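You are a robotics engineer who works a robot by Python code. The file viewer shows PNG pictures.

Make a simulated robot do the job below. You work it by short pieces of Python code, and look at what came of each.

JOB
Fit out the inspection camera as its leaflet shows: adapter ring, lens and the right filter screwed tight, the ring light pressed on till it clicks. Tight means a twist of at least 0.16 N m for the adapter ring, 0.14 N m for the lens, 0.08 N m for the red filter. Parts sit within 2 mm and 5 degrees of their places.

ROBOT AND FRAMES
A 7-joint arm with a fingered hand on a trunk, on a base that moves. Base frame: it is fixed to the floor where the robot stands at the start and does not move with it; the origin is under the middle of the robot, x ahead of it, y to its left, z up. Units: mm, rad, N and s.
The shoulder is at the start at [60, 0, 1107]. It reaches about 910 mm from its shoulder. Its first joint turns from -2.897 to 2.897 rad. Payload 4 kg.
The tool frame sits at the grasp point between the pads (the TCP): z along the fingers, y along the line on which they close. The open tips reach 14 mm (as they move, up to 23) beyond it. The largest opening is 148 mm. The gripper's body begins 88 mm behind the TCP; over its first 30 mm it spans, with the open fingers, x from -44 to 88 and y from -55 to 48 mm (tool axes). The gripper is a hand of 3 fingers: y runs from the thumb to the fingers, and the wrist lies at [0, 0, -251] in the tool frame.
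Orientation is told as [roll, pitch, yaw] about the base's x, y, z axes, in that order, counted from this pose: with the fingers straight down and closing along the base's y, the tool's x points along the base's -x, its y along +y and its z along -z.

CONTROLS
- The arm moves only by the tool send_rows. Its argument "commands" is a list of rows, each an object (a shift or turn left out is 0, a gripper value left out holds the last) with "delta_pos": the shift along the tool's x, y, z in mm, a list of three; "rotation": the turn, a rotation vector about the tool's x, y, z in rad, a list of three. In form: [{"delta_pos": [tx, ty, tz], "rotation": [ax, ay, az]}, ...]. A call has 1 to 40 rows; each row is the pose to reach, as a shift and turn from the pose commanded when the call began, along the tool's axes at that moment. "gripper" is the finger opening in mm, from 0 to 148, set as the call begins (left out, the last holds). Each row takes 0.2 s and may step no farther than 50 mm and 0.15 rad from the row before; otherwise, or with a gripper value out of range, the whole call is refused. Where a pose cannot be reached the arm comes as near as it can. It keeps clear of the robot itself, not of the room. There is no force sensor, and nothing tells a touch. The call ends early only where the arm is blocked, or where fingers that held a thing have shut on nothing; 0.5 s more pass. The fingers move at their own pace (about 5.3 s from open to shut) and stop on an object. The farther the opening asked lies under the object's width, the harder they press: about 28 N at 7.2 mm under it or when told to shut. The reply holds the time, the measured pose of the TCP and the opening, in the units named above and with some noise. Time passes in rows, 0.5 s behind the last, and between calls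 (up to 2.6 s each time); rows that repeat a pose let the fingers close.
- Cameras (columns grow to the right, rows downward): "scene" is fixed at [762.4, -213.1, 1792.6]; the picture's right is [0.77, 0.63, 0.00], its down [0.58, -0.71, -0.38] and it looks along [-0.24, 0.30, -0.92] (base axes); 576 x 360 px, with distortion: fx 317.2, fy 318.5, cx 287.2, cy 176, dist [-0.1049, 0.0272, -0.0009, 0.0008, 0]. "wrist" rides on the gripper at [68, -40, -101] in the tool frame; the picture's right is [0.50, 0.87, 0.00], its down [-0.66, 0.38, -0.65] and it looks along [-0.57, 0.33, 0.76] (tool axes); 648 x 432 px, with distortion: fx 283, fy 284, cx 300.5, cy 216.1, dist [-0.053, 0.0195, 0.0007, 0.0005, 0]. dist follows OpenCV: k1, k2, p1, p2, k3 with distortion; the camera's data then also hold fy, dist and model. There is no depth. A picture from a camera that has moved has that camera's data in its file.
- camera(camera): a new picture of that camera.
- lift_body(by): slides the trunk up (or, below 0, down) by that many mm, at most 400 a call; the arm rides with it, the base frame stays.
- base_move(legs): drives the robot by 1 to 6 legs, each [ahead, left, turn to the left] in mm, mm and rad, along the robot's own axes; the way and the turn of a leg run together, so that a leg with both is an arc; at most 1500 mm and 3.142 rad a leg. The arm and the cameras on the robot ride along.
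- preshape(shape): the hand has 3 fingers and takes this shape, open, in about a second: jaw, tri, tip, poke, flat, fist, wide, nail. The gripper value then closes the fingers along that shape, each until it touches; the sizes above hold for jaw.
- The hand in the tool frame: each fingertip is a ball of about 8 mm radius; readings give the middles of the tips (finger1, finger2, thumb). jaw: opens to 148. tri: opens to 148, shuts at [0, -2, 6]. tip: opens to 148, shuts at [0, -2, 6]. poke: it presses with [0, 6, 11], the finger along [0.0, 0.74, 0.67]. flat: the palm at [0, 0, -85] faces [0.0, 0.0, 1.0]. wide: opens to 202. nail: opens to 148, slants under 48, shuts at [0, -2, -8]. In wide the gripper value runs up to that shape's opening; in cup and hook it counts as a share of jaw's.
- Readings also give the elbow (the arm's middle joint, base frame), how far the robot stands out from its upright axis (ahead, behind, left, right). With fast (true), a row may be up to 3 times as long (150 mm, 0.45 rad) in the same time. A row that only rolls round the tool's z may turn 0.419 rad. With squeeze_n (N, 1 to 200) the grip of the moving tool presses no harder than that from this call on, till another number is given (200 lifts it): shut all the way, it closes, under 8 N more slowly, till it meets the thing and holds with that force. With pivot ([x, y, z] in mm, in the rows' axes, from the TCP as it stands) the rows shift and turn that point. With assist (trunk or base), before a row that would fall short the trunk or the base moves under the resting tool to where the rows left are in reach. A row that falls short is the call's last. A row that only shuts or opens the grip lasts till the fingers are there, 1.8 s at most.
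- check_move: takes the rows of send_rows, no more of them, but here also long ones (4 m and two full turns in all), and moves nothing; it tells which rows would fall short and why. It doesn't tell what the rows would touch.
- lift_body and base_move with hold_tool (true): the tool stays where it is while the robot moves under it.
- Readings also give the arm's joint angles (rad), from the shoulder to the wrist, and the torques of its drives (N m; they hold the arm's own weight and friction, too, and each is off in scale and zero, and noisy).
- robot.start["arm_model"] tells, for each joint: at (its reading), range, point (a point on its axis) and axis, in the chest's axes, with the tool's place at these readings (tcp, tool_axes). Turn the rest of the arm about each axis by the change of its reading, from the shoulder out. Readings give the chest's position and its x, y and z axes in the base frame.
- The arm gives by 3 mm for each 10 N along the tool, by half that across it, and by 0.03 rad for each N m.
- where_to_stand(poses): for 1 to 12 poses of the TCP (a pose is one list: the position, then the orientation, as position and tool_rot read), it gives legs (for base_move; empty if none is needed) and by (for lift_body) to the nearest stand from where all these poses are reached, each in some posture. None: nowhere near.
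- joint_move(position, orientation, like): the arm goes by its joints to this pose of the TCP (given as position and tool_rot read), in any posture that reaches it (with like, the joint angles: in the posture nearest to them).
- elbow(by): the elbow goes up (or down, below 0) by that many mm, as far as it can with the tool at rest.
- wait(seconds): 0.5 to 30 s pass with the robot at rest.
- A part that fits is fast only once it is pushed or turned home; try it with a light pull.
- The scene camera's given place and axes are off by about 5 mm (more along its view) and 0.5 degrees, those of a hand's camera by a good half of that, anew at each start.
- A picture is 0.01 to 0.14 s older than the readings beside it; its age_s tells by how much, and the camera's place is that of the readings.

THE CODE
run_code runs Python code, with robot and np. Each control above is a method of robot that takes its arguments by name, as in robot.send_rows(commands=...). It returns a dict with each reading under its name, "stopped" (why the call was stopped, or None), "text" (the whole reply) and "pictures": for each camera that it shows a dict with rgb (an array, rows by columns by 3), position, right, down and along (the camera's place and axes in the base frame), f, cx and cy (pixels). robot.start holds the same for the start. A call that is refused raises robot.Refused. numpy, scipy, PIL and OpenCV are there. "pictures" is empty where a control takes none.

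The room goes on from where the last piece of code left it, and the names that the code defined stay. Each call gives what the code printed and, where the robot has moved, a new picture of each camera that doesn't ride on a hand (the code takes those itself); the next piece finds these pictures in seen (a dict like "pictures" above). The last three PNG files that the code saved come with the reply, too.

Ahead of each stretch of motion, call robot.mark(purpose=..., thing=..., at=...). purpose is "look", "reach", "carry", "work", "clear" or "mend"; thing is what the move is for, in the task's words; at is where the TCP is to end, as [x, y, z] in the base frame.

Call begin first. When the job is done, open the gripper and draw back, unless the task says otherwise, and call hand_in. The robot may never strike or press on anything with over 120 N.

Request:
begin()

```text
The code runs in /workdir/runs/start0.
time: 0.0
position: [314.2, -154.6, 1158.6]
tool_rot: [-0.001, 0.0, -0.001]
opening: 147.9
shape: jaw
fingertips: [[70.9, 40.8, 5.8], [-71.0, 41.0, 6.6], [-0.4, -82.4, 6.1]]
joint angles: [-0.143, -0.23, -0.574, 1.977, -0.127, 1.361, -1.962]
joint torques: [0.03, -3.59, 1.02, -6.9, -0.01, -0.03, 0.06]
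elbow: [16.3, -26.8, 1444.8]
trunk travel left (down, up): [-542.0, 48.0]
robot x, y, heading: [3.5, 0.4, 0.0]
stands out: [396.0, 285.0, 328.0, 261.0]
chest position: [-0.1, 0.8, 1107.2]
chest axes: [[1.0, 0.0, 0.0], [0.0, 1.0, 0.0], [0.0, 0.0, 1.0]]
at 0 s; pictures: scene
```

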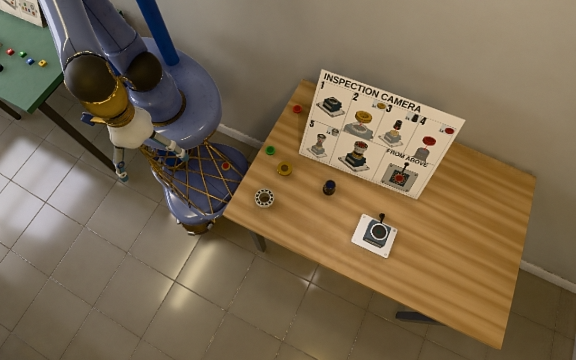

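```python
import cv2, json
from PIL import Image
s=robot.start
print({k:v for k,v in s.items() if k not in('pictures','text')})
print(s['pictures'].keys())
p=s['pictures']['scene']
print({k:v for k,v in p.items() if k!='rgb'})
Image.fromarray(p['rgb']).resize((1728,1080),Image.LANCZOS).save('a.png')
Image.fromarray(p['rgb'][60:210,290:475]).resize((1480,1200),Image.LANCZOS).save('b.png')
w=robot.camera(camera='wrist')
print(w['text'])
pw=w['pictures']['wrist']
print({k:v for k,v in pw.items() if k!='rgb'})
Image.fromarray(pw['rgb']).save('c.png')
```

```text
{'stopped': None, 'time': 0.0, 'position': [314.2, -154.6, 1158.6], 'tool_rot': [-0.001, 0.0, -0.001], 'opening': 147.9, 'shape': 'jaw', 'fingertips': [[70.9, 40.8, 5.8], [-71.0, 41.0, 6.6], [-0.4, -82.4, 6.1]], 'joint angles': [-0.143, -0.23, -0.574, 1.977, -0.127, 1.361, -1.962], 'joint torques': [0.03, -3.59, 1.02, -6.9, -0.01, -0.03, 0.06], 'elbow': [16.3, -26.8, 1444.8], 'trunk travel left (down, up)': [-542.0, 48.0], 'robot x, y, heading': [3.5, 0.4, 0.0], 'stands out': [396.0, 285.0, 328.0, 261.0], 'chest position': [-0.1, 0.8, 1107.2], 'chest axes': [[1.0, 0.0, 0.0], [0.0, 1.0, 0.0], [0.0, 0.0, 1.0]], 'arm_model': {'at': [-0.14364, -0.23073, -0.57421, 1.97676, -0.12741, 1.36136, -1.96262], 'range': [[-2.86234, 2.86234], [-1.46608, 2.05949], [-2.56563, 2.56563], [0.03491, 2.56563], [-2.86234, 2.86234], [-2.00713, 2.00713], [-3.00197, 3.00197]], 'point': [[60.0, 0.0, -161.7], [60.0, 0.0, 0.2], [37.2, -3.3, 98.5], [16.2, -26.4, 334.9], [115.0, -72.2, 348.8], [313.8, -154.4, 303.0], [313.7, -154.4, 233.0]], 'axis': [[0.0, 0.0, -1.0], [-0.1431, 0.9897, 0.0], [-0.2263, -0.0328, 0.9735], [0.4032, 0.9067, 0.1243], [0.904, -0.3735, -0.2081], [0.3818, 0.9242, 0.0], [-0.0001, 0.0, -1.0]], 'slides': [False, False, False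, False, False, False, False], 'tcp': [313.7, -154.4, 52.3], 'tool_axes': [[-1.0, 0.0, 0.0001], [0.0, 1.0, 0.0], [-0.0001, 0.0, -1.0]]}}
dict_keys(['scene', 'wrist'])
{'position': array([ 762.4, -213.1, 1792.6]), 'right': array([0.7741, 0.6331, 0.    ]), 'down': array([ 0.5843, -0.7145, -0.3847]), 'along': array([-0.2436,  0.2978, -0.923 ]), 'f': 317.2, 'cx': 287.2, 'cy': 176.0, 'fy': 318.5, 'dist': array([-0.1049,  0.0272, -0.0009,  0.0008,  0.    ]), 'model': 'radial', 'age_s': 0.103}
taken
{'position': array([ 247.4, -194.9, 1261.2]), 'right': array([-5.019e-01,  8.649e-01, -3.000e-04]), 'down': array([0.6549, 0.3802, 0.6532]), 'along': array([ 0.565 ,  0.3276, -0.7572]), 'f': 283.0, 'cx': 300.5, 'cy': 216.1, 'fy': 284.0, 'dist': array([-0.053 ,  0.0195,  0.0007,  0.0005,  0.    ]), 'model': 'radial', 'age_s': 0.029}
at 0 s; pictures: a.png, b.png, c.png
```

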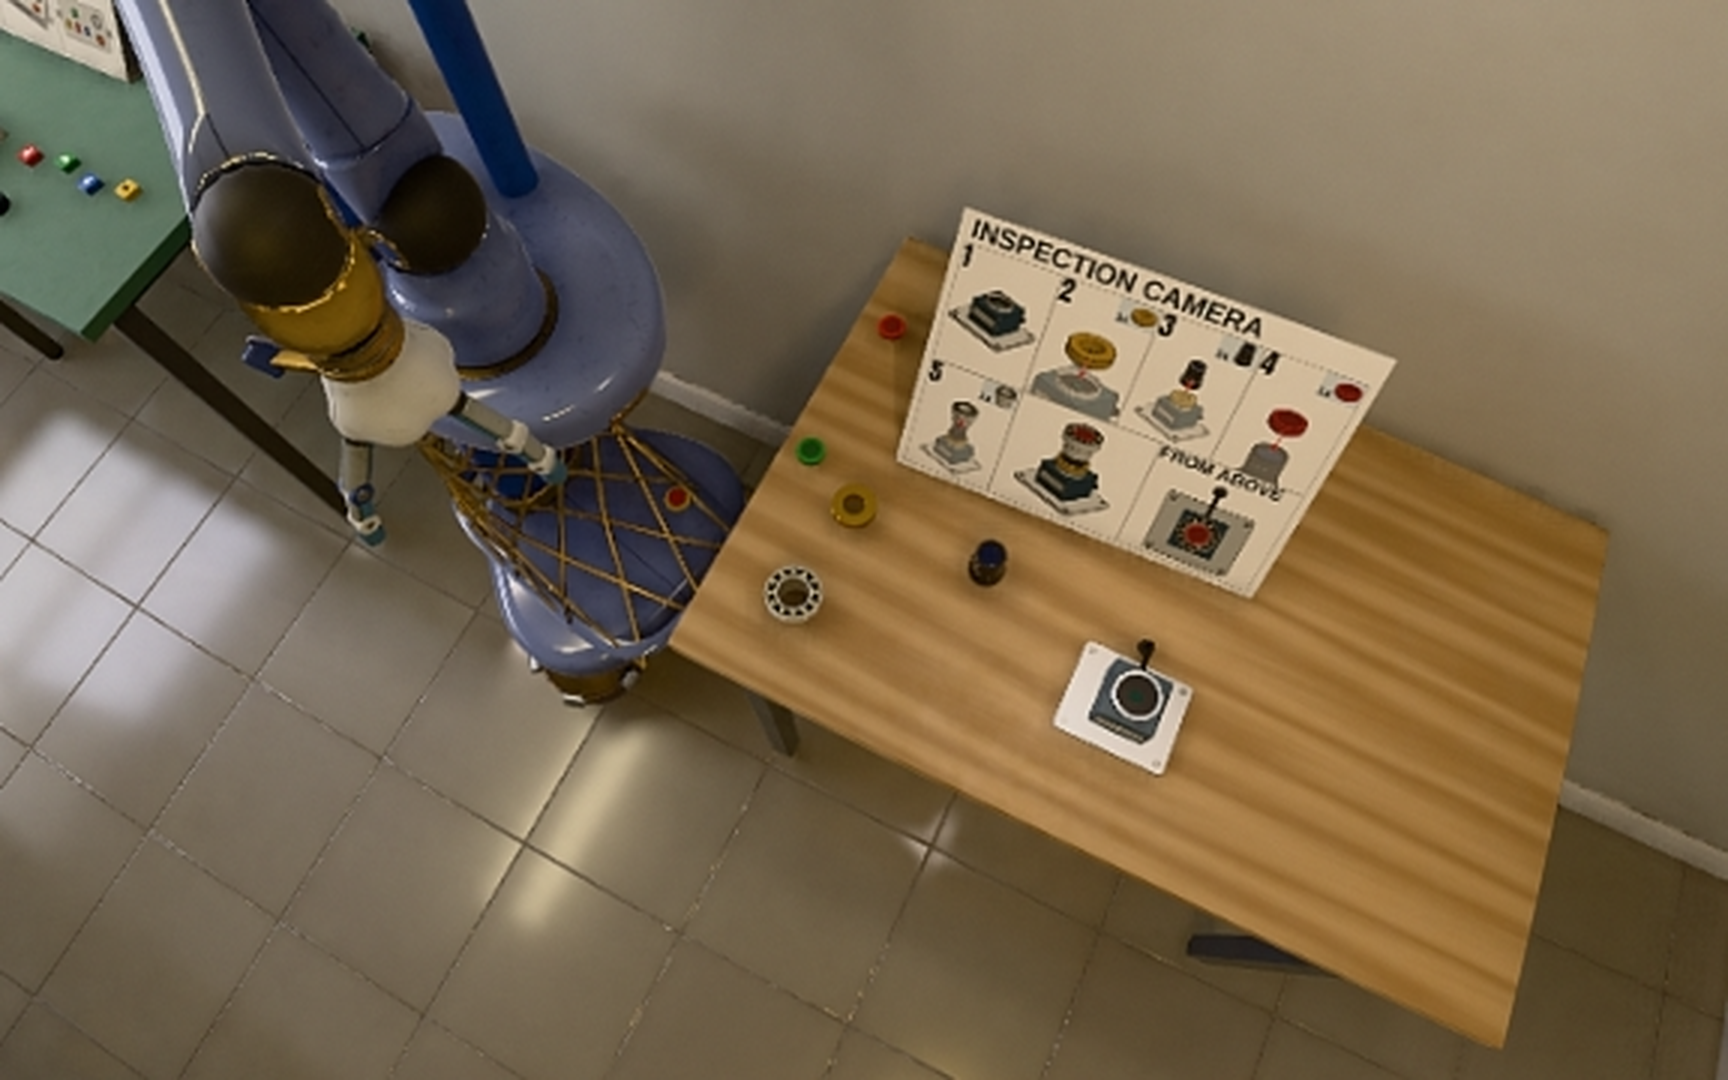

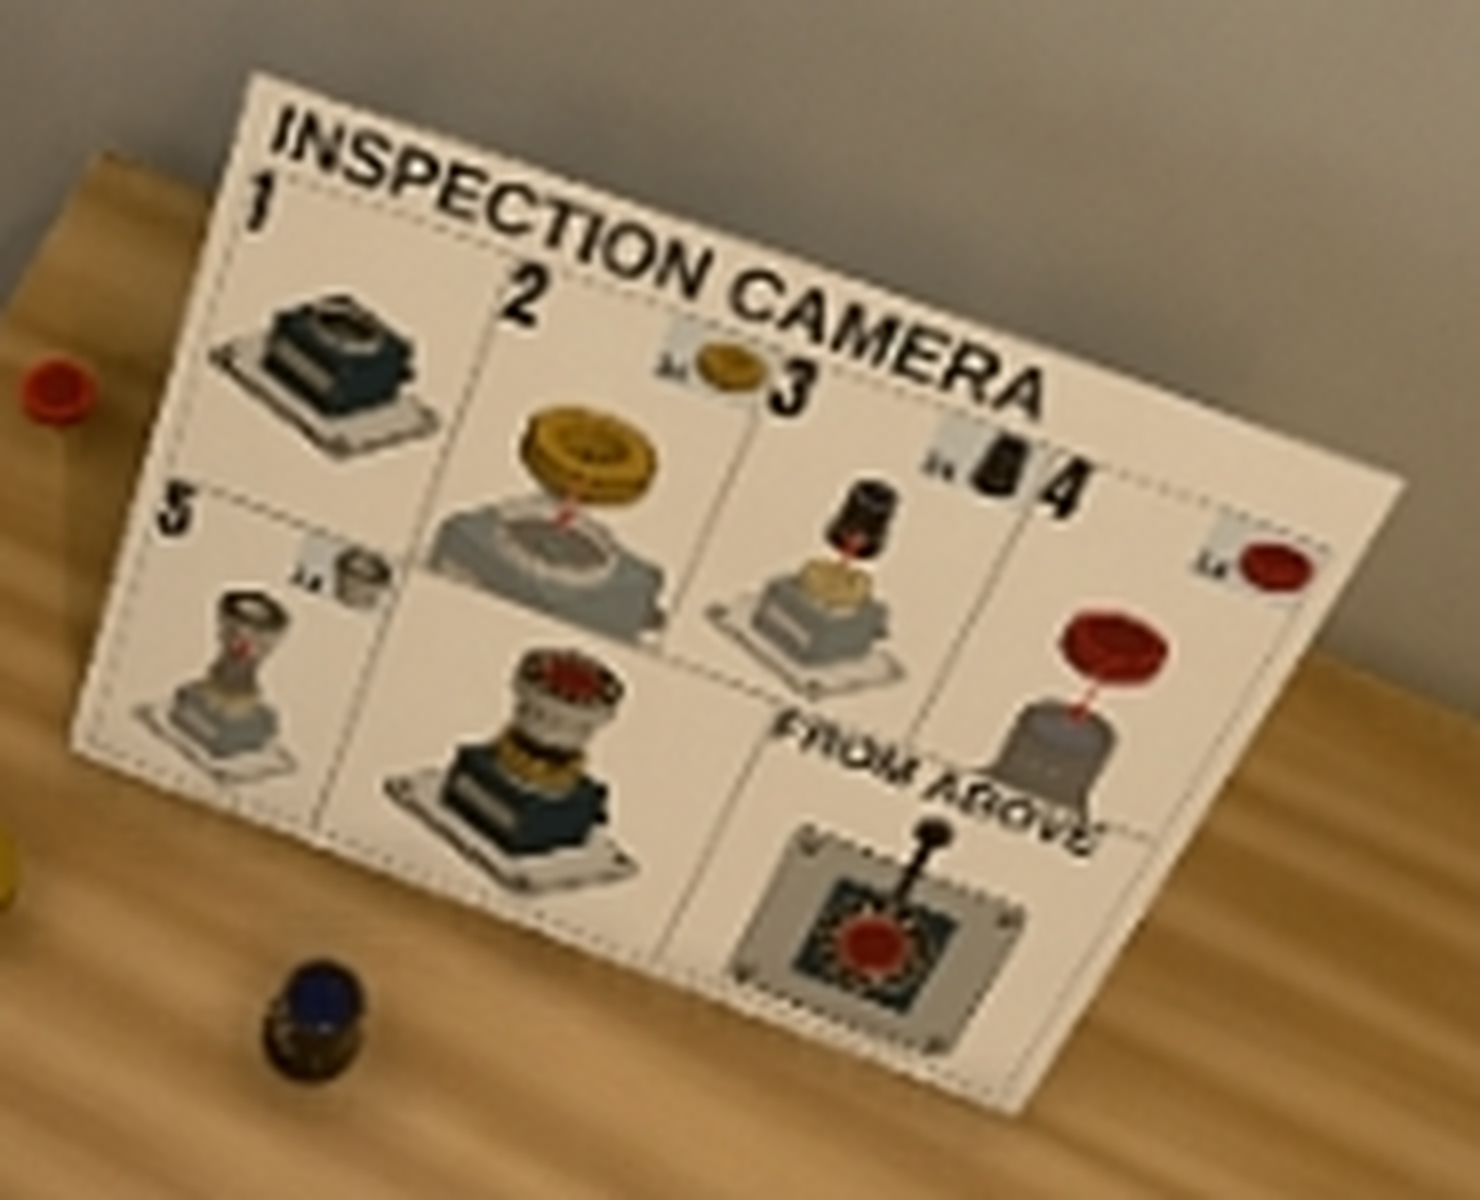

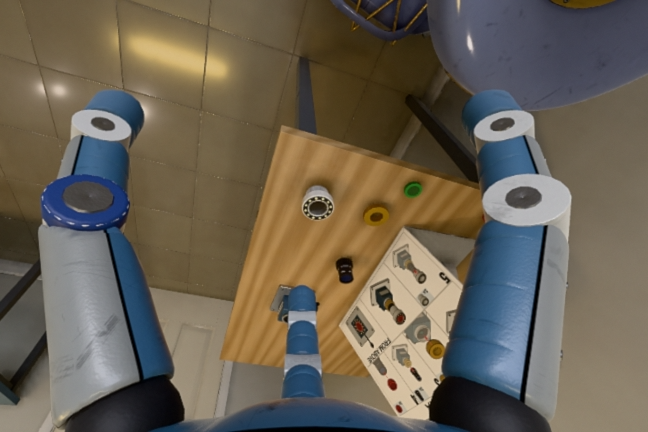

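```python
from scipy.spatial.transform import Rotation as Rot
def K(p): return np.array([[p['f'],0,p['cx']],[0,p['fy'],p['cy']],[0,0,1.]])
def Rc(p):
    R=np.array([p['right'],p['down'],p['along']]).T
    u,_,vt=np.linalg.svd(R); return u@vt
def ray(p,uv):
    n=cv2.undistortPointsIter(np.array([[uv]],float),K(p),np.array(p['dist'],float),None,None,(3,100,1e-9))[0,0]
    d=Rc(p)@np.array([n[0],n[1],1.]); return np.array(p['position'],float),d/np.linalg.norm(d)
def onz(p,uv,z):
    o,d=ray(p,uv); return o+d*(z-o[2])/d[2]
def proj(p,X):
    X=np.atleast_2d(np.array(X,float)); c=(X-np.array(p['position']))@Rc(p)
    return cv2.projectPoints(c,np.zeros(3),np.zeros(3),K(p),np.array(p['dist'],float))[0][:,0]
def tri(obs):
    A=np.zeros((3,3));b=np.zeros(3);rs=[]
    for p,uv in obs:
        o,d=ray(p,uv);M=np.eye(3)-np.outer(d,d);A+=M;b+=M@o;rs.append((o,M))
    X=np.linalg.solve(A,b);return X,[float(np.linalg.norm(M@(X-o))) for o,M in rs]
def crop(p,x0,y0,x1,y1,s,name,grid=10,interp=Image.BICUBIC):
    from PIL import ImageDraw
    rgb=p['rgb'] if isinstance(p,dict) else p
    im=Image.fromarray(np.clip(rgb[y0:y1,x0:x1],0,255).astype(np.uint8)).resize(((x1-x0)*s,(y1-y0)*s),interp)
    d=ImageDraw.Draw(im)
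    if grid:
        for x in range((x0//grid+1)*grid,x1,grid):
            X=(x-x0+.5)*s; d.line([(X,0),(X,8)],fill=(0,255,255)); d.text((X+2,8),str(x),fill=(0,255,255))
        for y in range((y0//grid+1)*grid,y1,grid):
            Y=(y-y0+.5)*s; d.line([(0,Y),(8,Y)],fill=(0,255,255)); d.text((10,Y-5),str(y),fill=(0,255,255))
    if name: im.save(name)
    return im
def shot(cam,n=1):
    ps=[robot.camera(camera=cam)['pictures'][cam] for i in range(n)]
    q=dict(ps[-1]); q['rgb']=np.mean([x['rgb'].astype(np.float32) for x in ps],0)
    for k in('position','right','down','along'): q[k]=np.mean([x[k] for x in ps],0)
    q['pos_sd']=np.std([x['position'] for x in ps],0)
    return q
S0=shot('scene',10); W0=shot('wrist',8)
print(W0['pos_sd'],W0['position'])
crop(S0,230,90,410,270,7,'a.png')
crop(W0,260,160,440,340,7,'b.png')
crop(S0,295,65,470,205,8,'c.png',grid=0,interp=Image.LANCZOS)
```

```text
[2.84217094e-14 2.84217094e-14 0.00000000e+00] [ 247.4 -194.9 1261.2]
at 0 s; pictures: a.png, b.png, c.png
```

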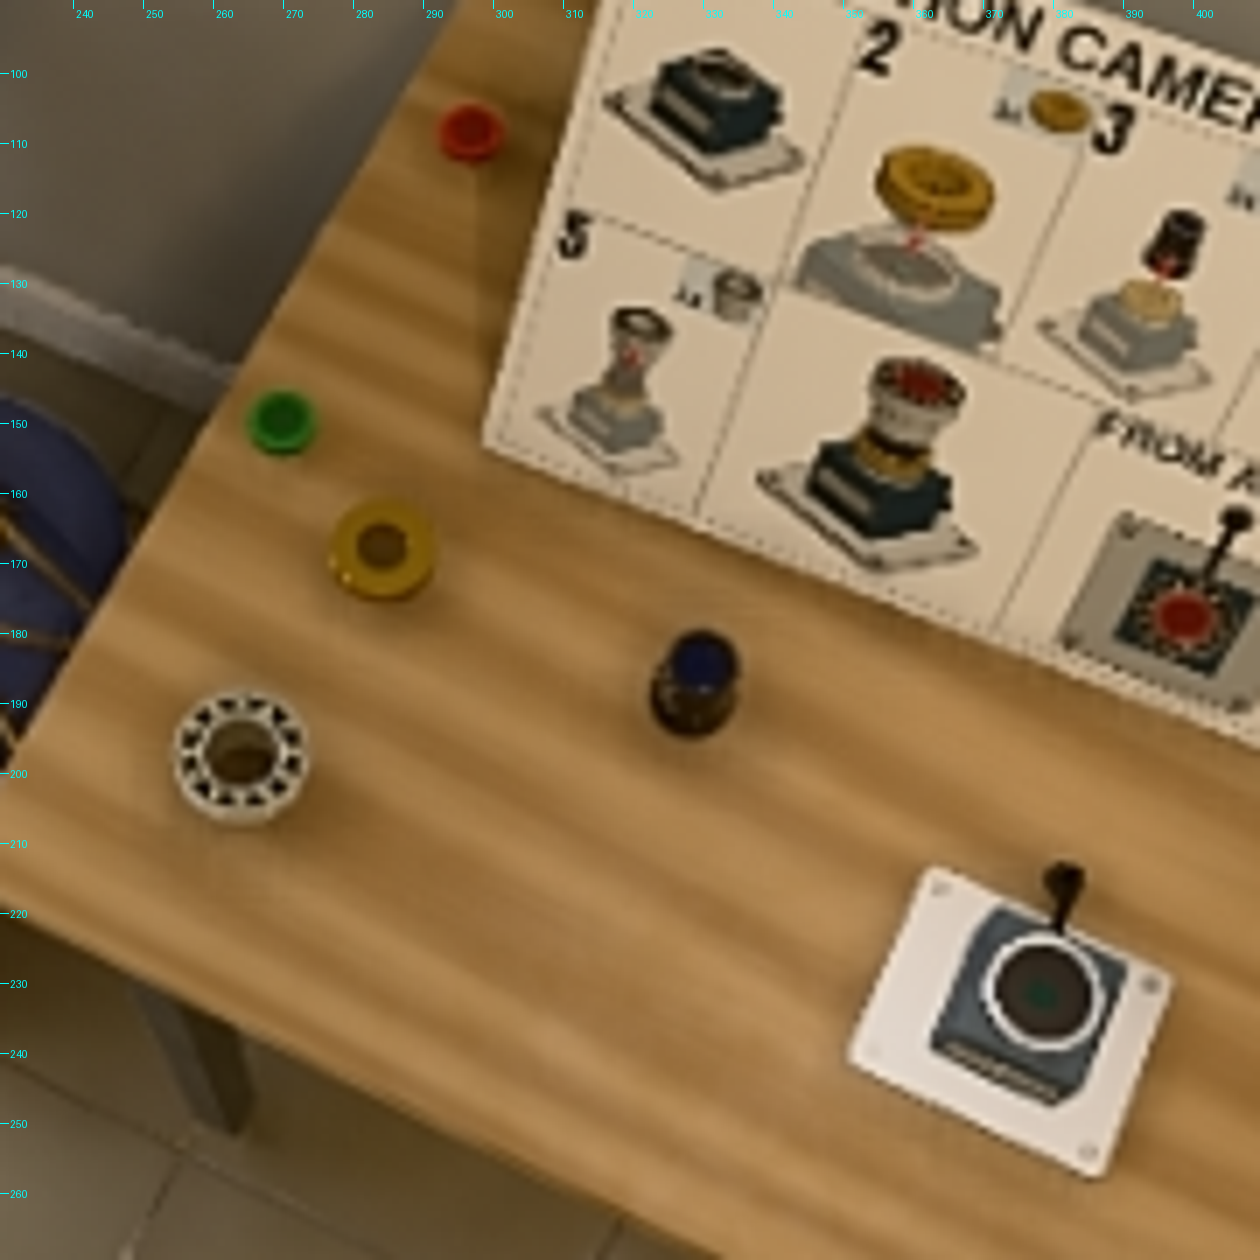

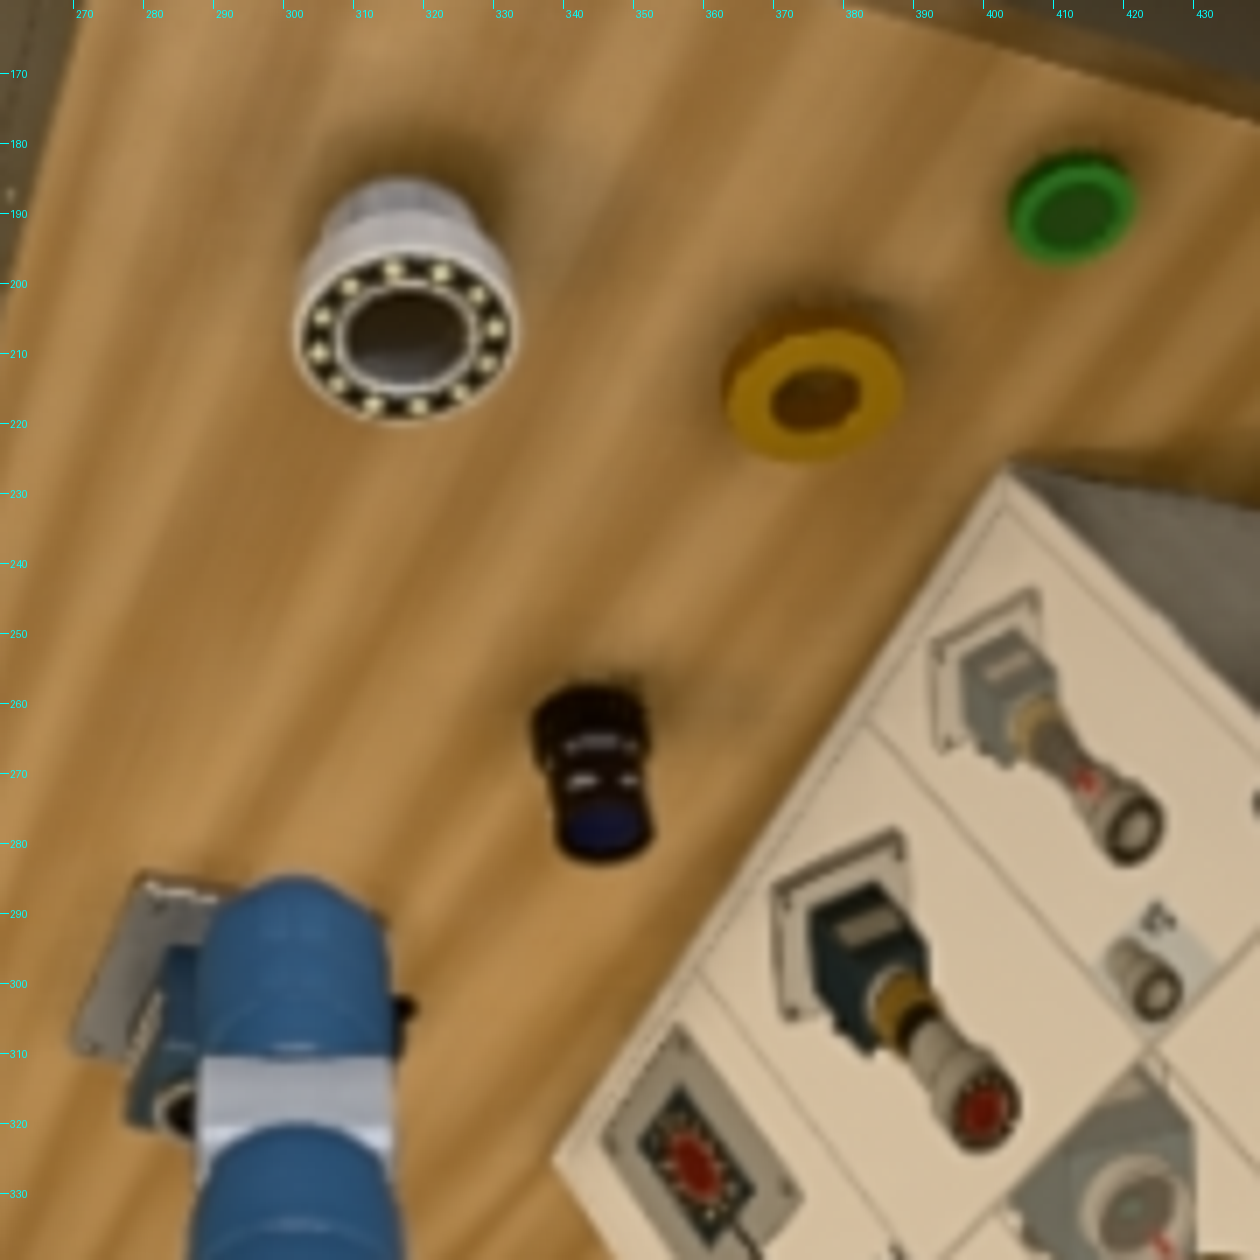

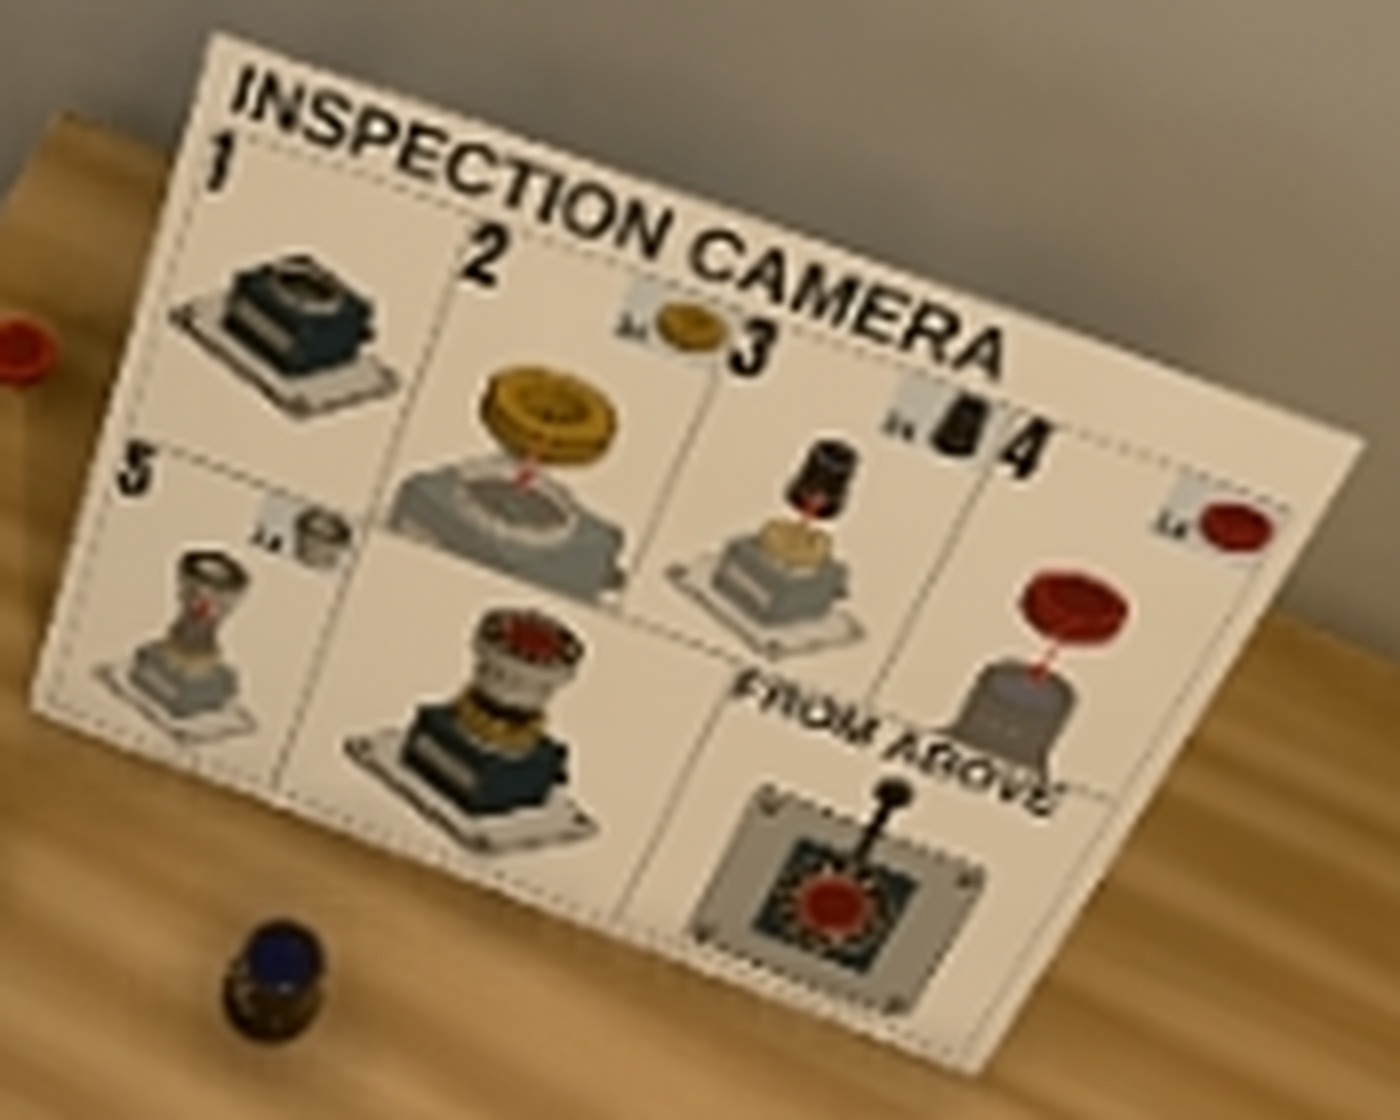

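```python
pts={'light':((264,196.9),(317.6,207.9)),'ring':((284.1,167.5),(376,216.4)),'green':((269.8,149.6),(412.7,189.9)),'lens':((329.9,184.6),(345.7,277.8)),
'leafBL':((298.4,152.8),(403.1,225.7)),'leafBR':((417.3,199.2),(338.4,325.2)),'tcorner':((223,214),(281.5,129.5)),'plateFL':((350.3,240.8),(279.5,285.5))}
for k,(a,b) in pts.items():
    X,e=tri([(S0,a),(W0,b)]);print(k,X.round(1),np.round(e,1))
crop(W0,200,110,500,420,4,'b.png',grid=20)
crop(S0,200,50,560,360,4,'a.png',grid=20)
```

```text
light [507.  -11.9 870.8] [2.4 2.4]
ring [484.8 110.9 845.3] [1.6 1.6]
green [404.  132.5 839.7] [1. 1.]
lens [640.3 146.4 876. ] [2.2 2.2]
leafBL [483.9 187.6 831.4] [0.9 0.9]
leafBR [885.3 303.9 832.1] [3.2 3.2]
tcorner [ 430.3 -127.4  821.5] [2.5 2.5]
plateFL [791.9  56.  834.8] [3.3 3.3]
at 0 s; pictures: b.png, a.png
```

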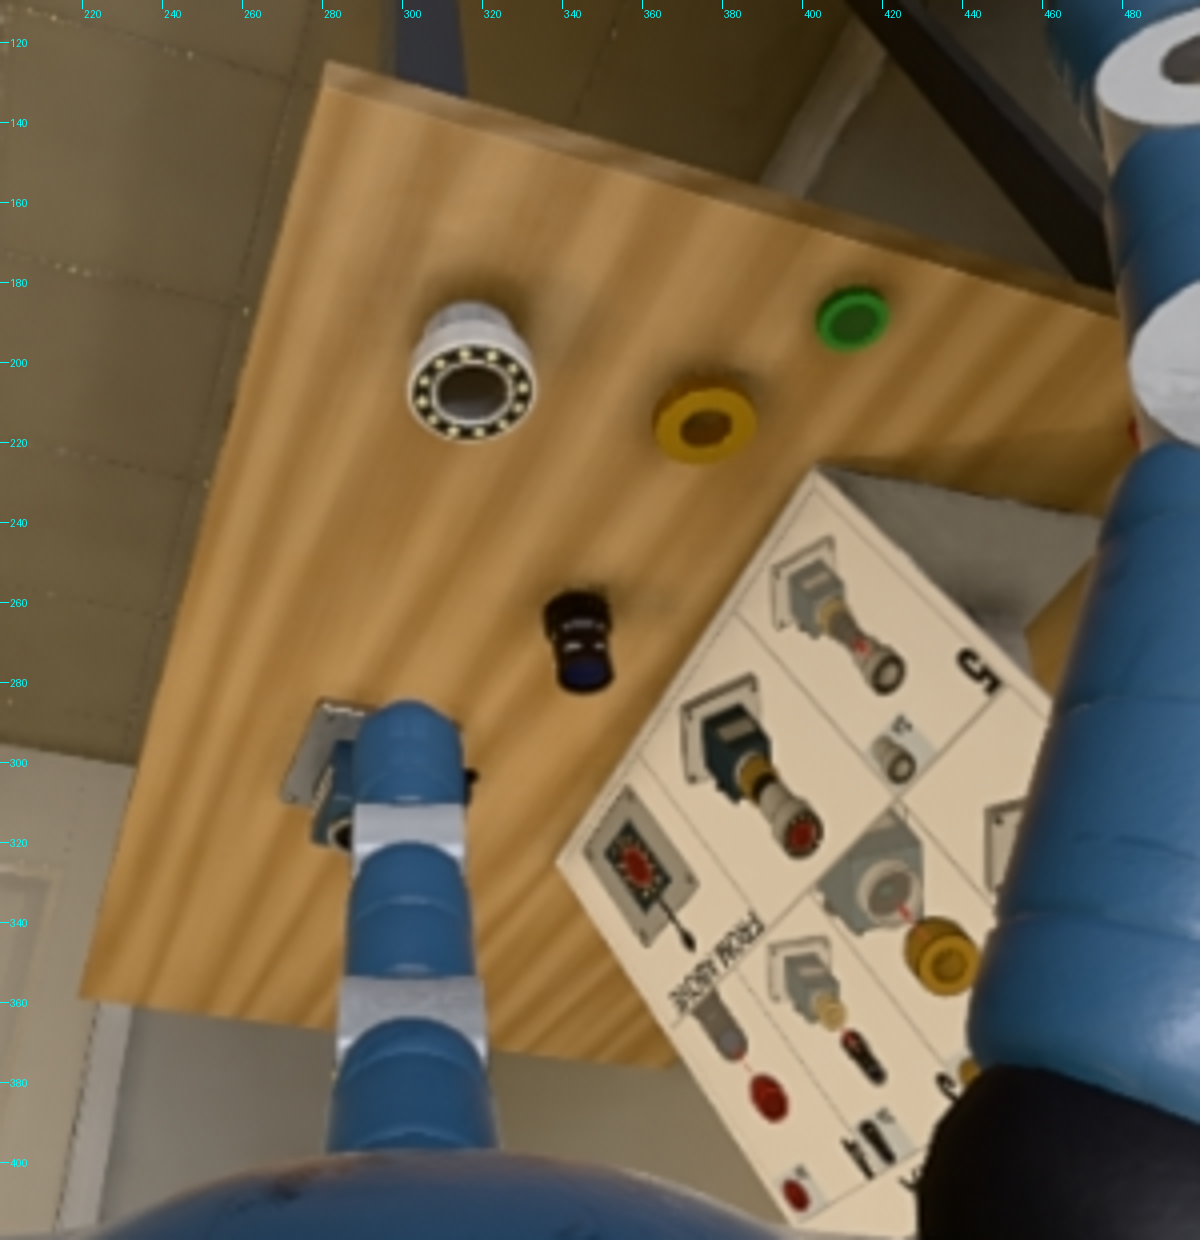

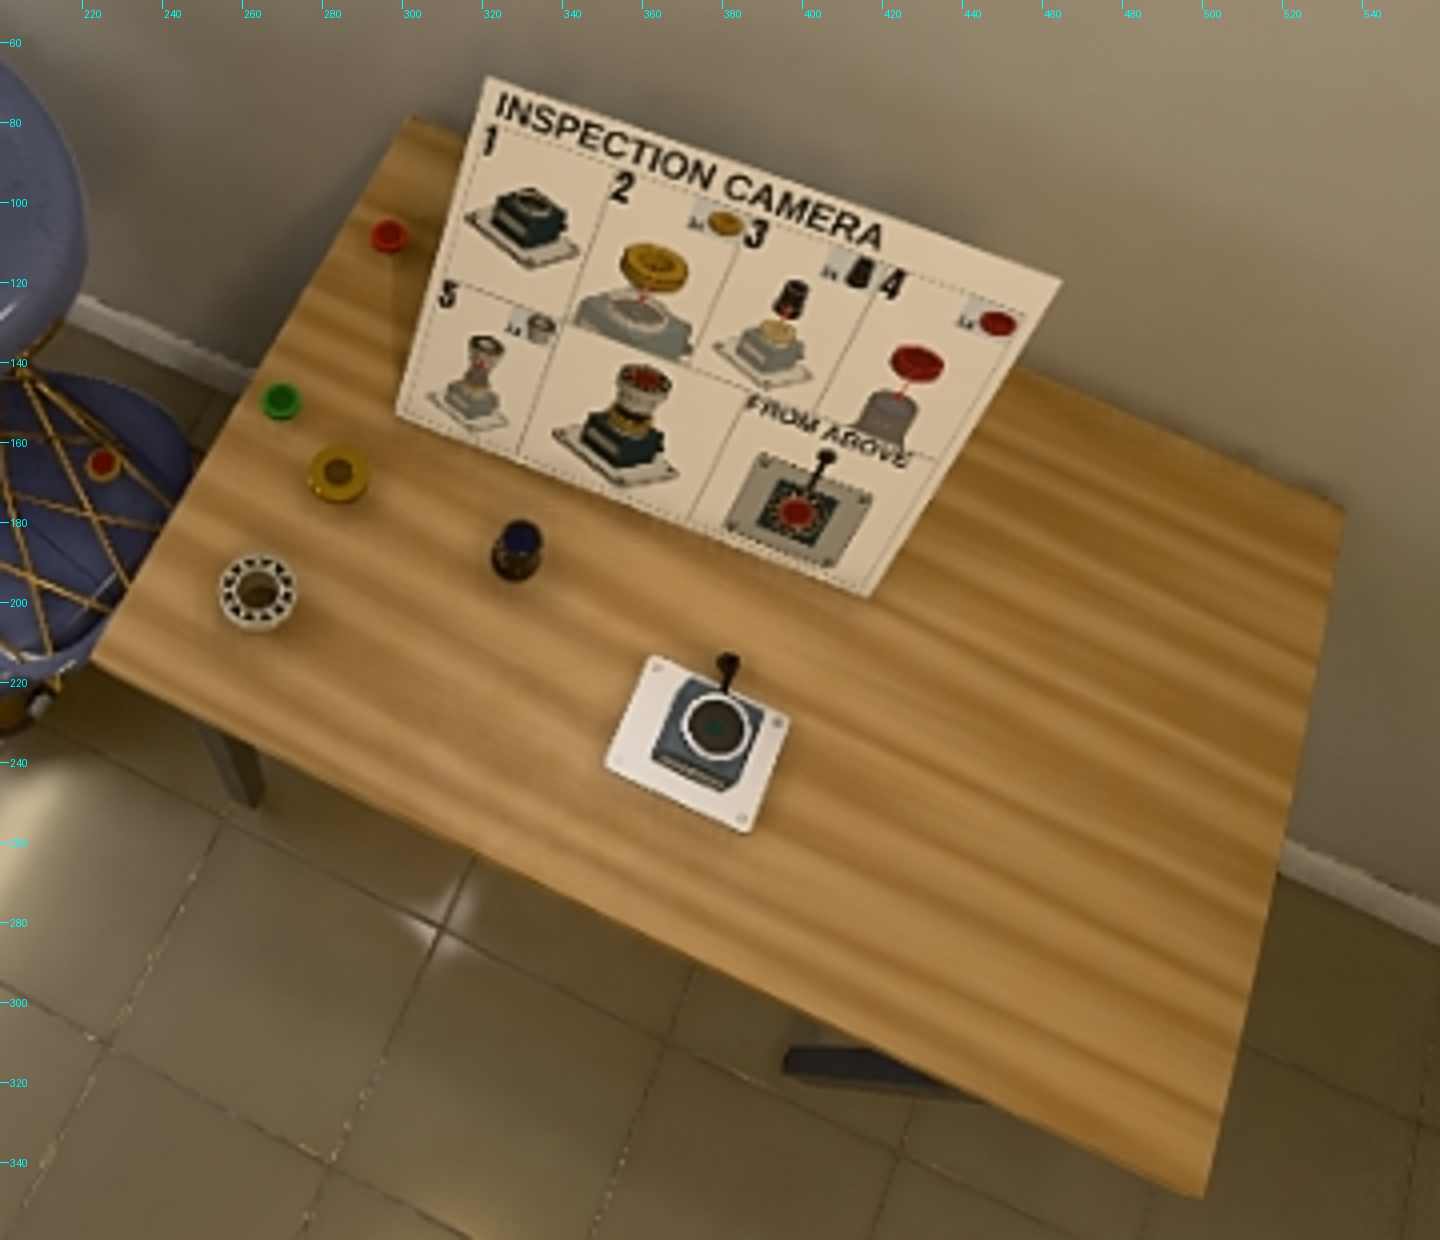

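```python
for k,uv,z in [('red',(296.8,108.2),838),('cam',(378.6,231),875),('t1',(222.3,214.3),828),('t2',(302.5,78.3),828),('t3',(535.5,176.5),828),('t4',(500,348.5),828),
 ('leg1',(263,251),0),('leg2',(396,314),0),('wall1',(220,130),0),('wall2',(560,286),0),('green table corner',(28,112),800),('gt leg',(114,171),0),('cable',(381.5,215),830),
 ('p1',(362.3,213),834),('p2',(397.3,228.8),834),('p3',(386.5,257.7),834),('p4',(350,240.8),834)]:
    print(k,onz(S0,uv,z).round(1))
# leaflet top: in vertical planes through the bottom corners
BL=np.array([483.9,187.6,830]);BR=np.array([885.3,303.9,830]);u=(BR-BL)/np.linalg.norm(BR-BL);print(u,np.arctan2(u[1],u[0]))
for B,uv in((BL,(321,68.3)),(BR,(465,119.3))):
    o,d=ray(S0,uv);t=(B-o)@u/(d@u);print((o+t*d).round(1))
for z in (950,1000,1050,1100):print(z,onz(S0,(321,68.3),z).round(),onz(S0,(465,119.3),z).round(), np.linalg.norm(onz(S0,(321,68.3),z)-onz(S0,(465,119.3),z)))
poses=[[485,111,840,0,0,0],[640,146,860,0,0,0],[507,-12,860,0,0,0],[830,115,890,0,0,0],[830,115,1000,0,0,0],[375,320,840,0,0,0]]
print(robot.where_to_stand(poses=poses)['text'])
```

```text
red [370.7 320.3 838. ]
cam [840.4 118.1 875. ]
t1 [ 431.8 -132.6  828. ]
t2 [298.2 446.6 828. ]
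t3 [1180.7  645.   828. ]
t4 [1313.    70.5  828. ]
leg1 [471.7 -72.3   0. ]
leg2 [1240.2  117.5    0. ]
wall1 [-258.3  338.     0. ]
wall2 [1932.1  826.7    0. ]
green table corner [-476.5 -336.5  800. ]
gt leg [-585.7 -306.8    0. ]
cable [823.2 183.  830. ]
p1 [771.7 148.4 834. ]
p2 [886.2 175.5 834. ]
p3 [907.9  79.8 834. ]
p4 [791.9  52.4 834. ]
[0.96049696 0.27829047 0.        ] 0.2820138149474455
[ 443.2  328.1 1091.2]
[ 843.6  447.9 1085.2]
950 [379. 437. 950.] [859. 574. 950.] 499.35321149491926
1000 [ 402.  398. 1000.] [ 853.  527. 1000.] 469.7215231792939
1050 [ 424.  360. 1050.] [ 848.  481. 1050.] 440.08983486366856
1100 [ 447.  321. 1100.] [ 842.  434. 1100.] 410.4581465480431
legs: [[750.0, -225.0, 0.0], [0.0, 0.0, 1.571]]
by: 0.0
at 0 s; pictures: scene
```

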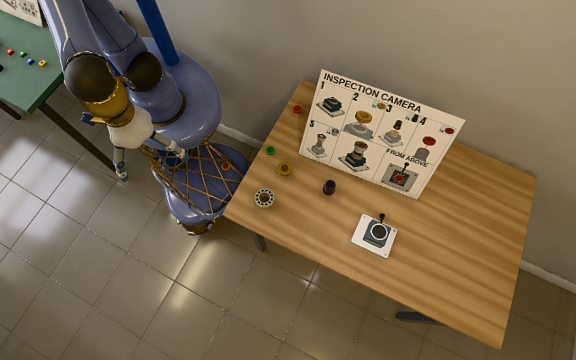

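```python
from PIL import ImageDraw
def circ(c,r,n=60):
    a=np.linspace(0,2*np.pi,n+1);return np.array(c,float)+np.c_[r*np.cos(a),r*np.sin(a),0*a]
def overlay(p,box,s,curves,name,grid=20):
    im=crop(p,*box,s,None,grid=grid);d=ImageDraw.Draw(im)
    for X,col in curves:
        q=(proj(p,X)-[box[0],box[1]]+.5)*s
        if len(q)==1: x,y=q[0]; d.line([(x-5,y),(x+5,y)],fill=col);d.line([(x,y-5),(x,y+5)],fill=col)
        else: d.line([tuple(t) for t in q],fill=col)
    if name: im.save(name)
    return im
cur=[(circ([0,0,150],260),'red'),(circ([0,0,650],230),'yellow'),(circ([0,0,750],200),'lime')]+[([0,0,z],'white') for z in range(0,1200,100)]
overlay(S0,(30,0,290,260),5,cur,'a.png')
crop(S0,30,0,290,260,5,'c.png',grid=20)
crop(W0,300,0,648,200,4,'b.png',grid=20)
```

```text
at 0 s; pictures: a.png, c.png, b.png
```

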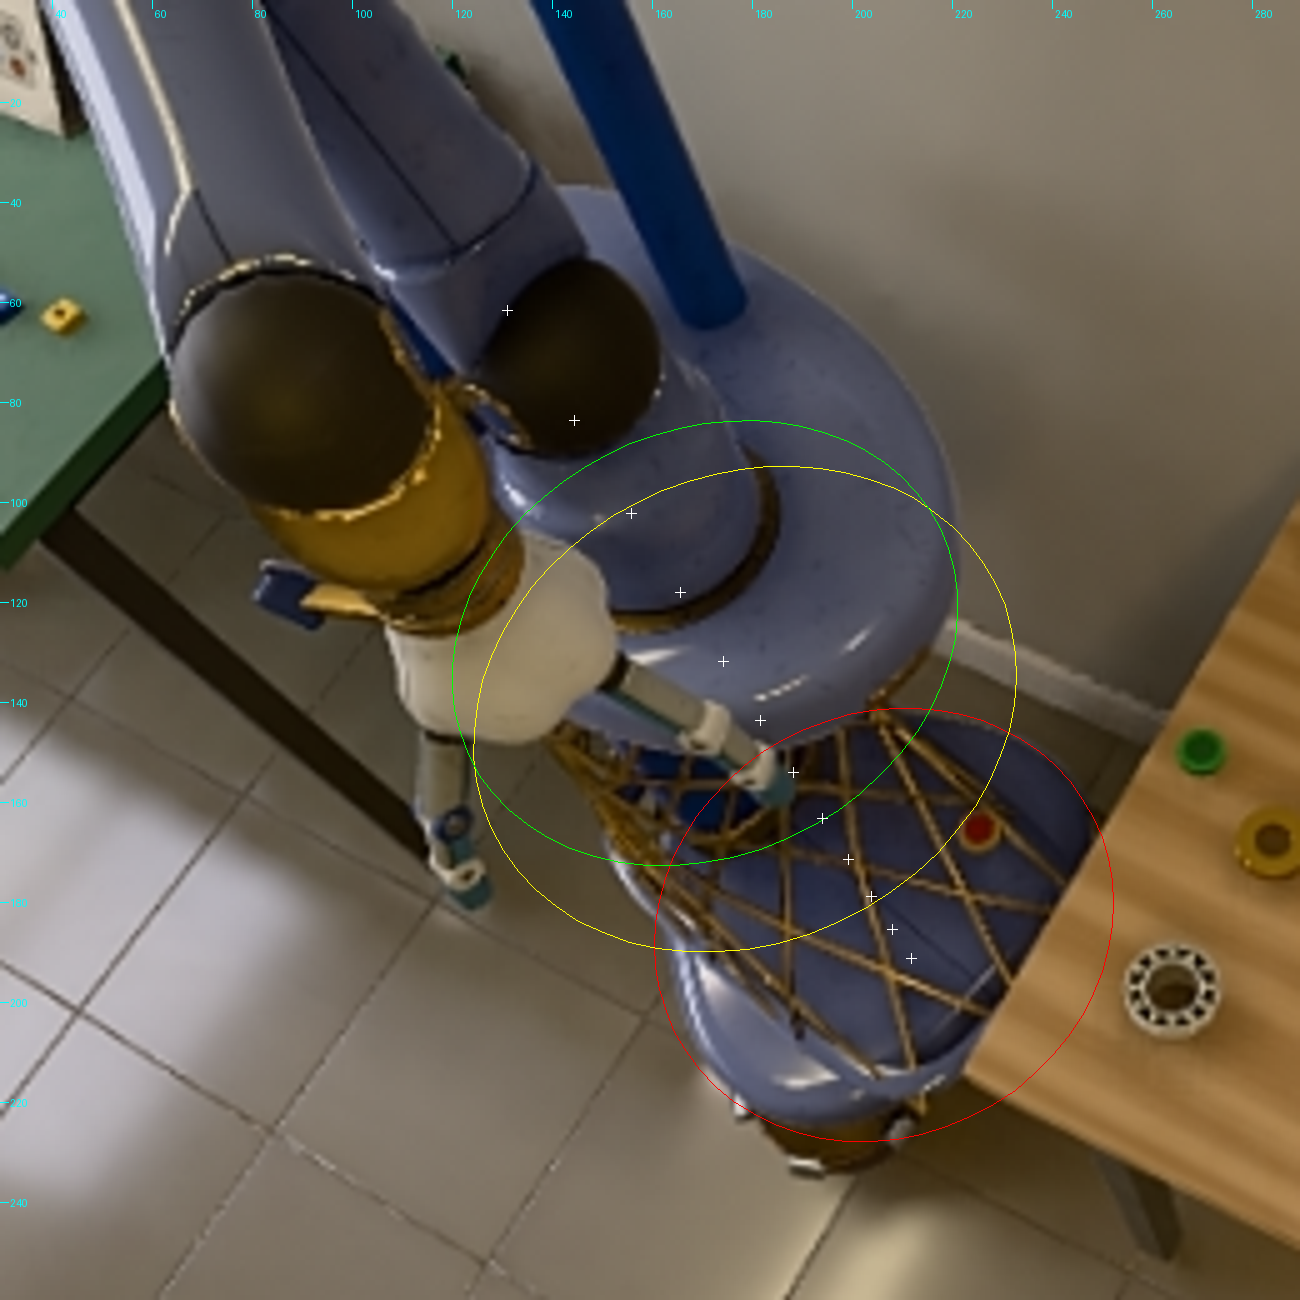

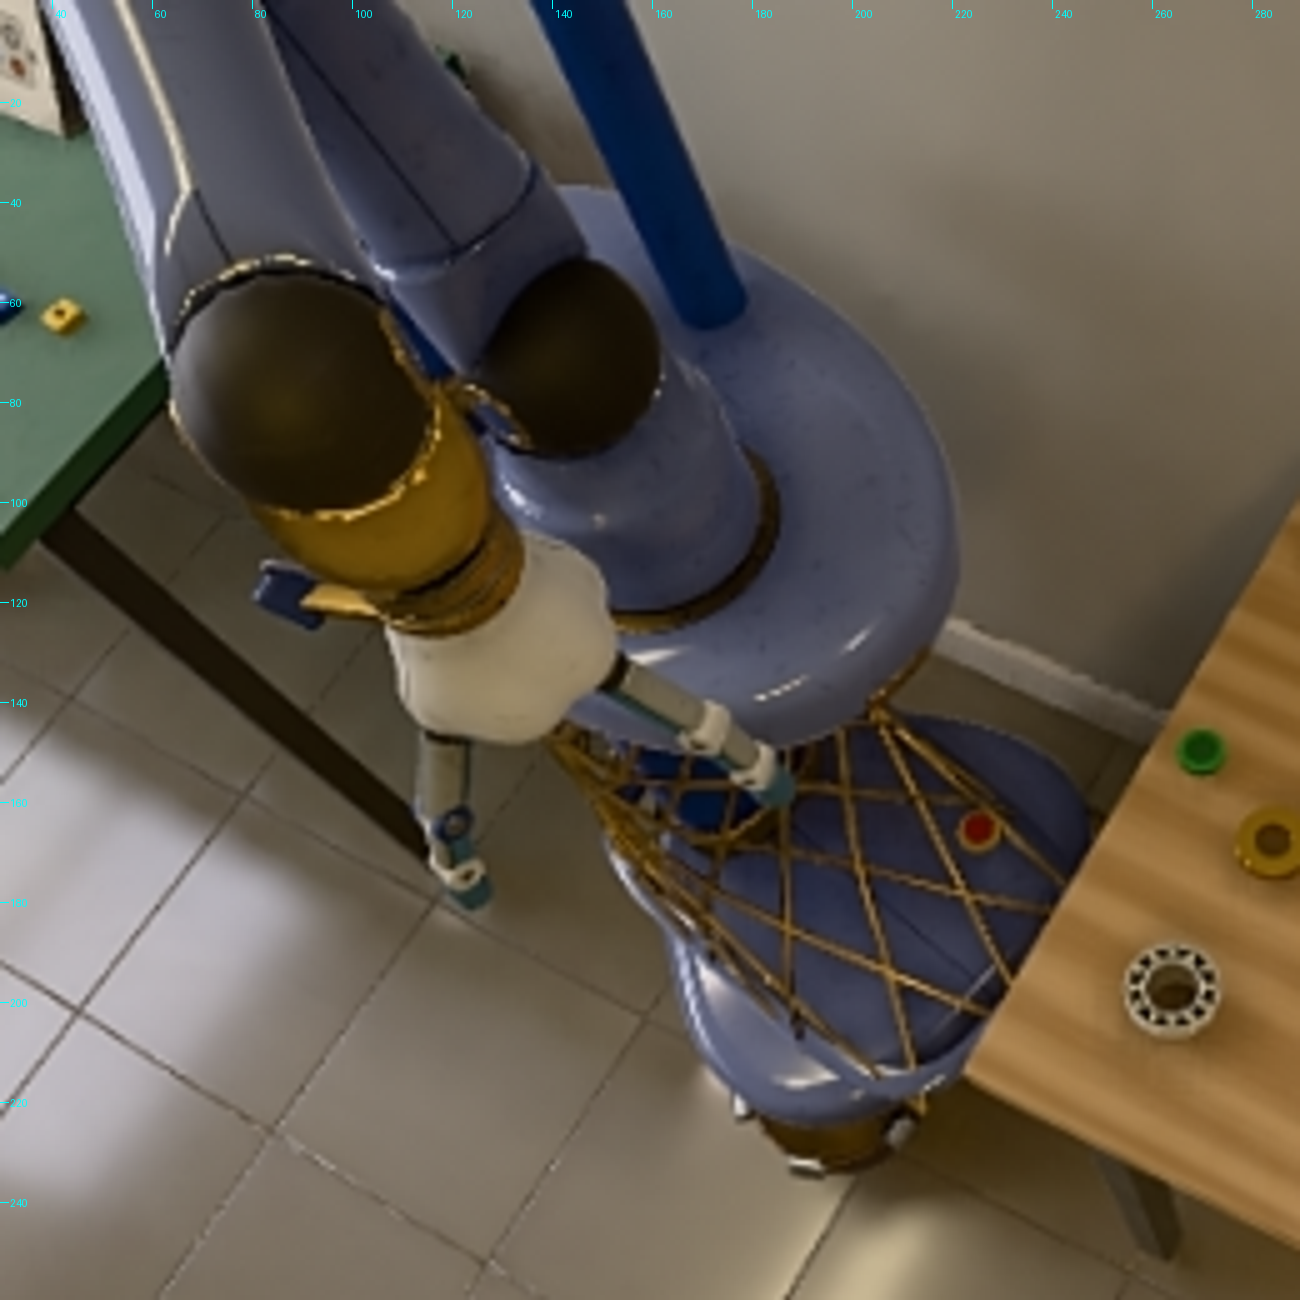

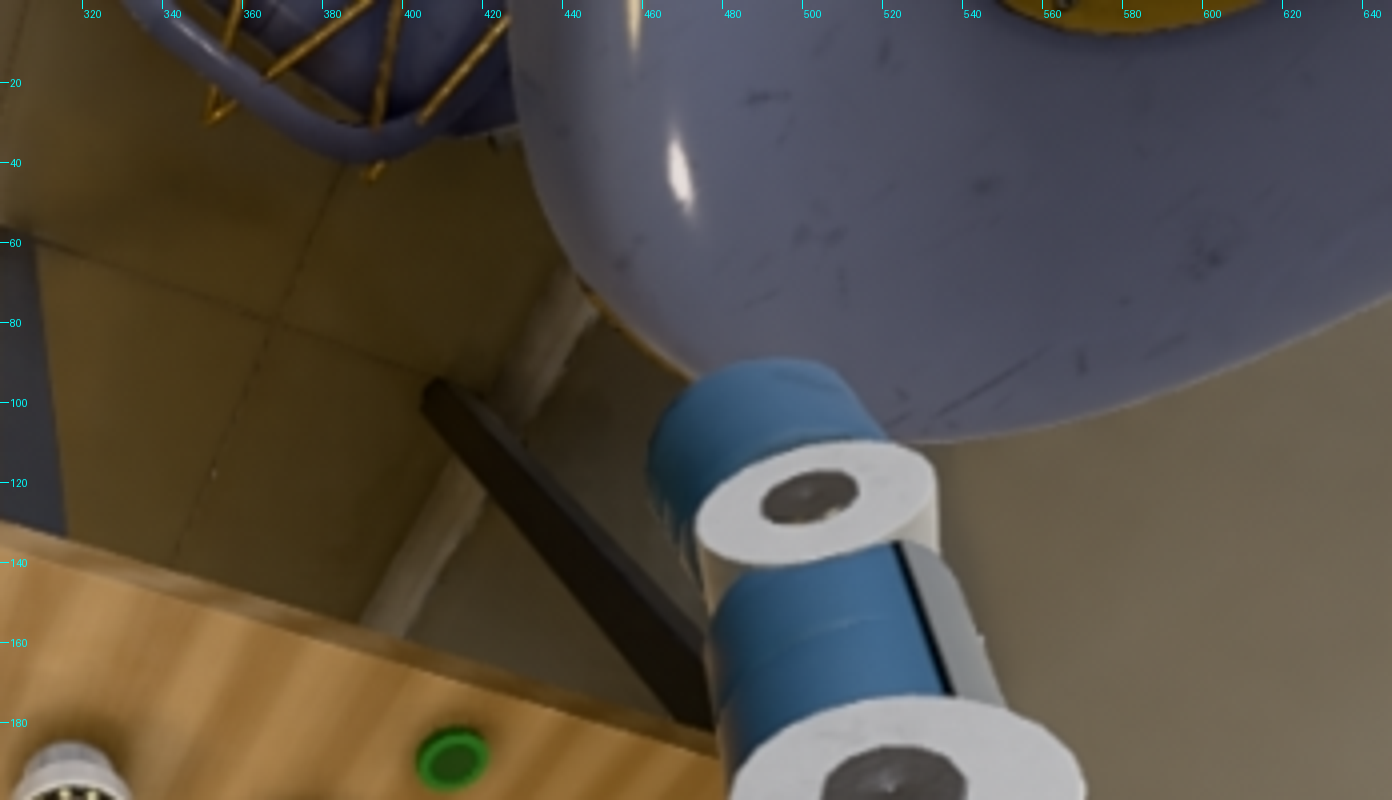

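```python
for z in (940,900,860):
    print(z,[onz(S0,uv,z)[:2].round().tolist() for uv in [(145,36),(178,48),(205,70),(218,92),(221,115),(215,130),(203,142),(182,149),(160,149),(142,142)]])
    print('  w',[onz(W0,uv,z)[:2].round().tolist() for uv in [(426,0),(430,40),(443,70),(473,95),(530,110),(590,98),(645,74)]])
am=robot.start['arm_model']
P_=np.array(am['point']);A_=np.array(am['axis']);Q0=np.array(am['at']);RG=np.array(am['range'])
def fk(q,allp=False):
    R=np.eye(3);t=np.zeros(3);ps=[];axs=[]
    for i in range(7):
        ps.append(R@P_[i]+t);axs.append(R@A_[i])
        Ri=Rot.from_rotvec(A_[i]/np.linalg.norm(A_[i])*(q[i]-Q0[i])).as_matrix()
        t=t+R@(P_[i]-Ri@P_[i]);R=R@Ri
    p=R@np.array(am['tcp'])+t;Rt=R@np.array(am['tool_axes']).T
    return (p,Rt,np.array(ps),np.array(axs)) if allp else (p,Rt)
for q4 in (0.035,0.2,0.4,0.6,0.8):
    q=Q0.copy();q[3]=q4;_,_,ps,_=fk(q,True);print(q4,np.linalg.norm(ps[5]-ps[1]))
for ps in ([[485,111,840,0,0,0],[840,118,890,0,0,0],[840,118,1020,0,0,0]],[[371,320,840,0,0,0]],[[840,118,890,0,0,0]],[[1100,600,1150,0,0,0]]):
    print(robot.where_to_stand(poses=ps)['text'])
```

```text
940 [[-233.0, 162.0], [-85.0, 198.0], [68.0, 188.0], [169.0, 149.0], [241.0, 91.0], [265.0, 39.0], [265.0, -15.0], [232.0, -73.0], [178.0, -117.0], [114.0, -137.0]]
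  w [[202.0, -88.0], [223.0, -60.0], [236.0, -28.0], [237.0, 21.0], [213.0, 93.0], [170.0, 139.0], [129.0, 162.0]]
900 [[-280.0, 180.0], [-125.0, 218.0], [35.0, 207.0], [142.0, 166.0], [216.0, 105.0], [241.0, 51.0], [242.0, -5.0], [207.0, -66.0], [150.0, -112.0], [83.0, -133.0]]
  w [[196.0, -74.0], [220.0, -44.0], [235.0, -7.0], [235.0, 48.0], [209.0, 129.0], [161.0, 180.0], [114.0, 206.0]]
860 [[-327.0, 197.0], [-165.0, 237.0], [2.0, 225.0], [114.0, 183.0], [192.0, 119.0], [218.0, 63.0], [219.0, 4.0], [182.0, -60.0], [123.0, -107.0], [53.0, -130.0]]
  w [[191.0, -61.0], [217.0, -27.0], [233.0, 14.0], [234.0, 75.0], [205.0, 164.0], [151.0, 222.0], [100.0, 251.0]]
0.035 661.2597668286668
0.2 664.0762168706374
0.4 661.4367053350701
0.6 652.1909403315999
0.8 636.4314155749552
legs: [[675.0, -300.0, 0.0]]
by: 0.0
legs: []
by: 0.0
legs: [[600.0, -375.0, 0.0]]
by: 0.0
legs: None
by: None
at 0 s; pictures: scene
```

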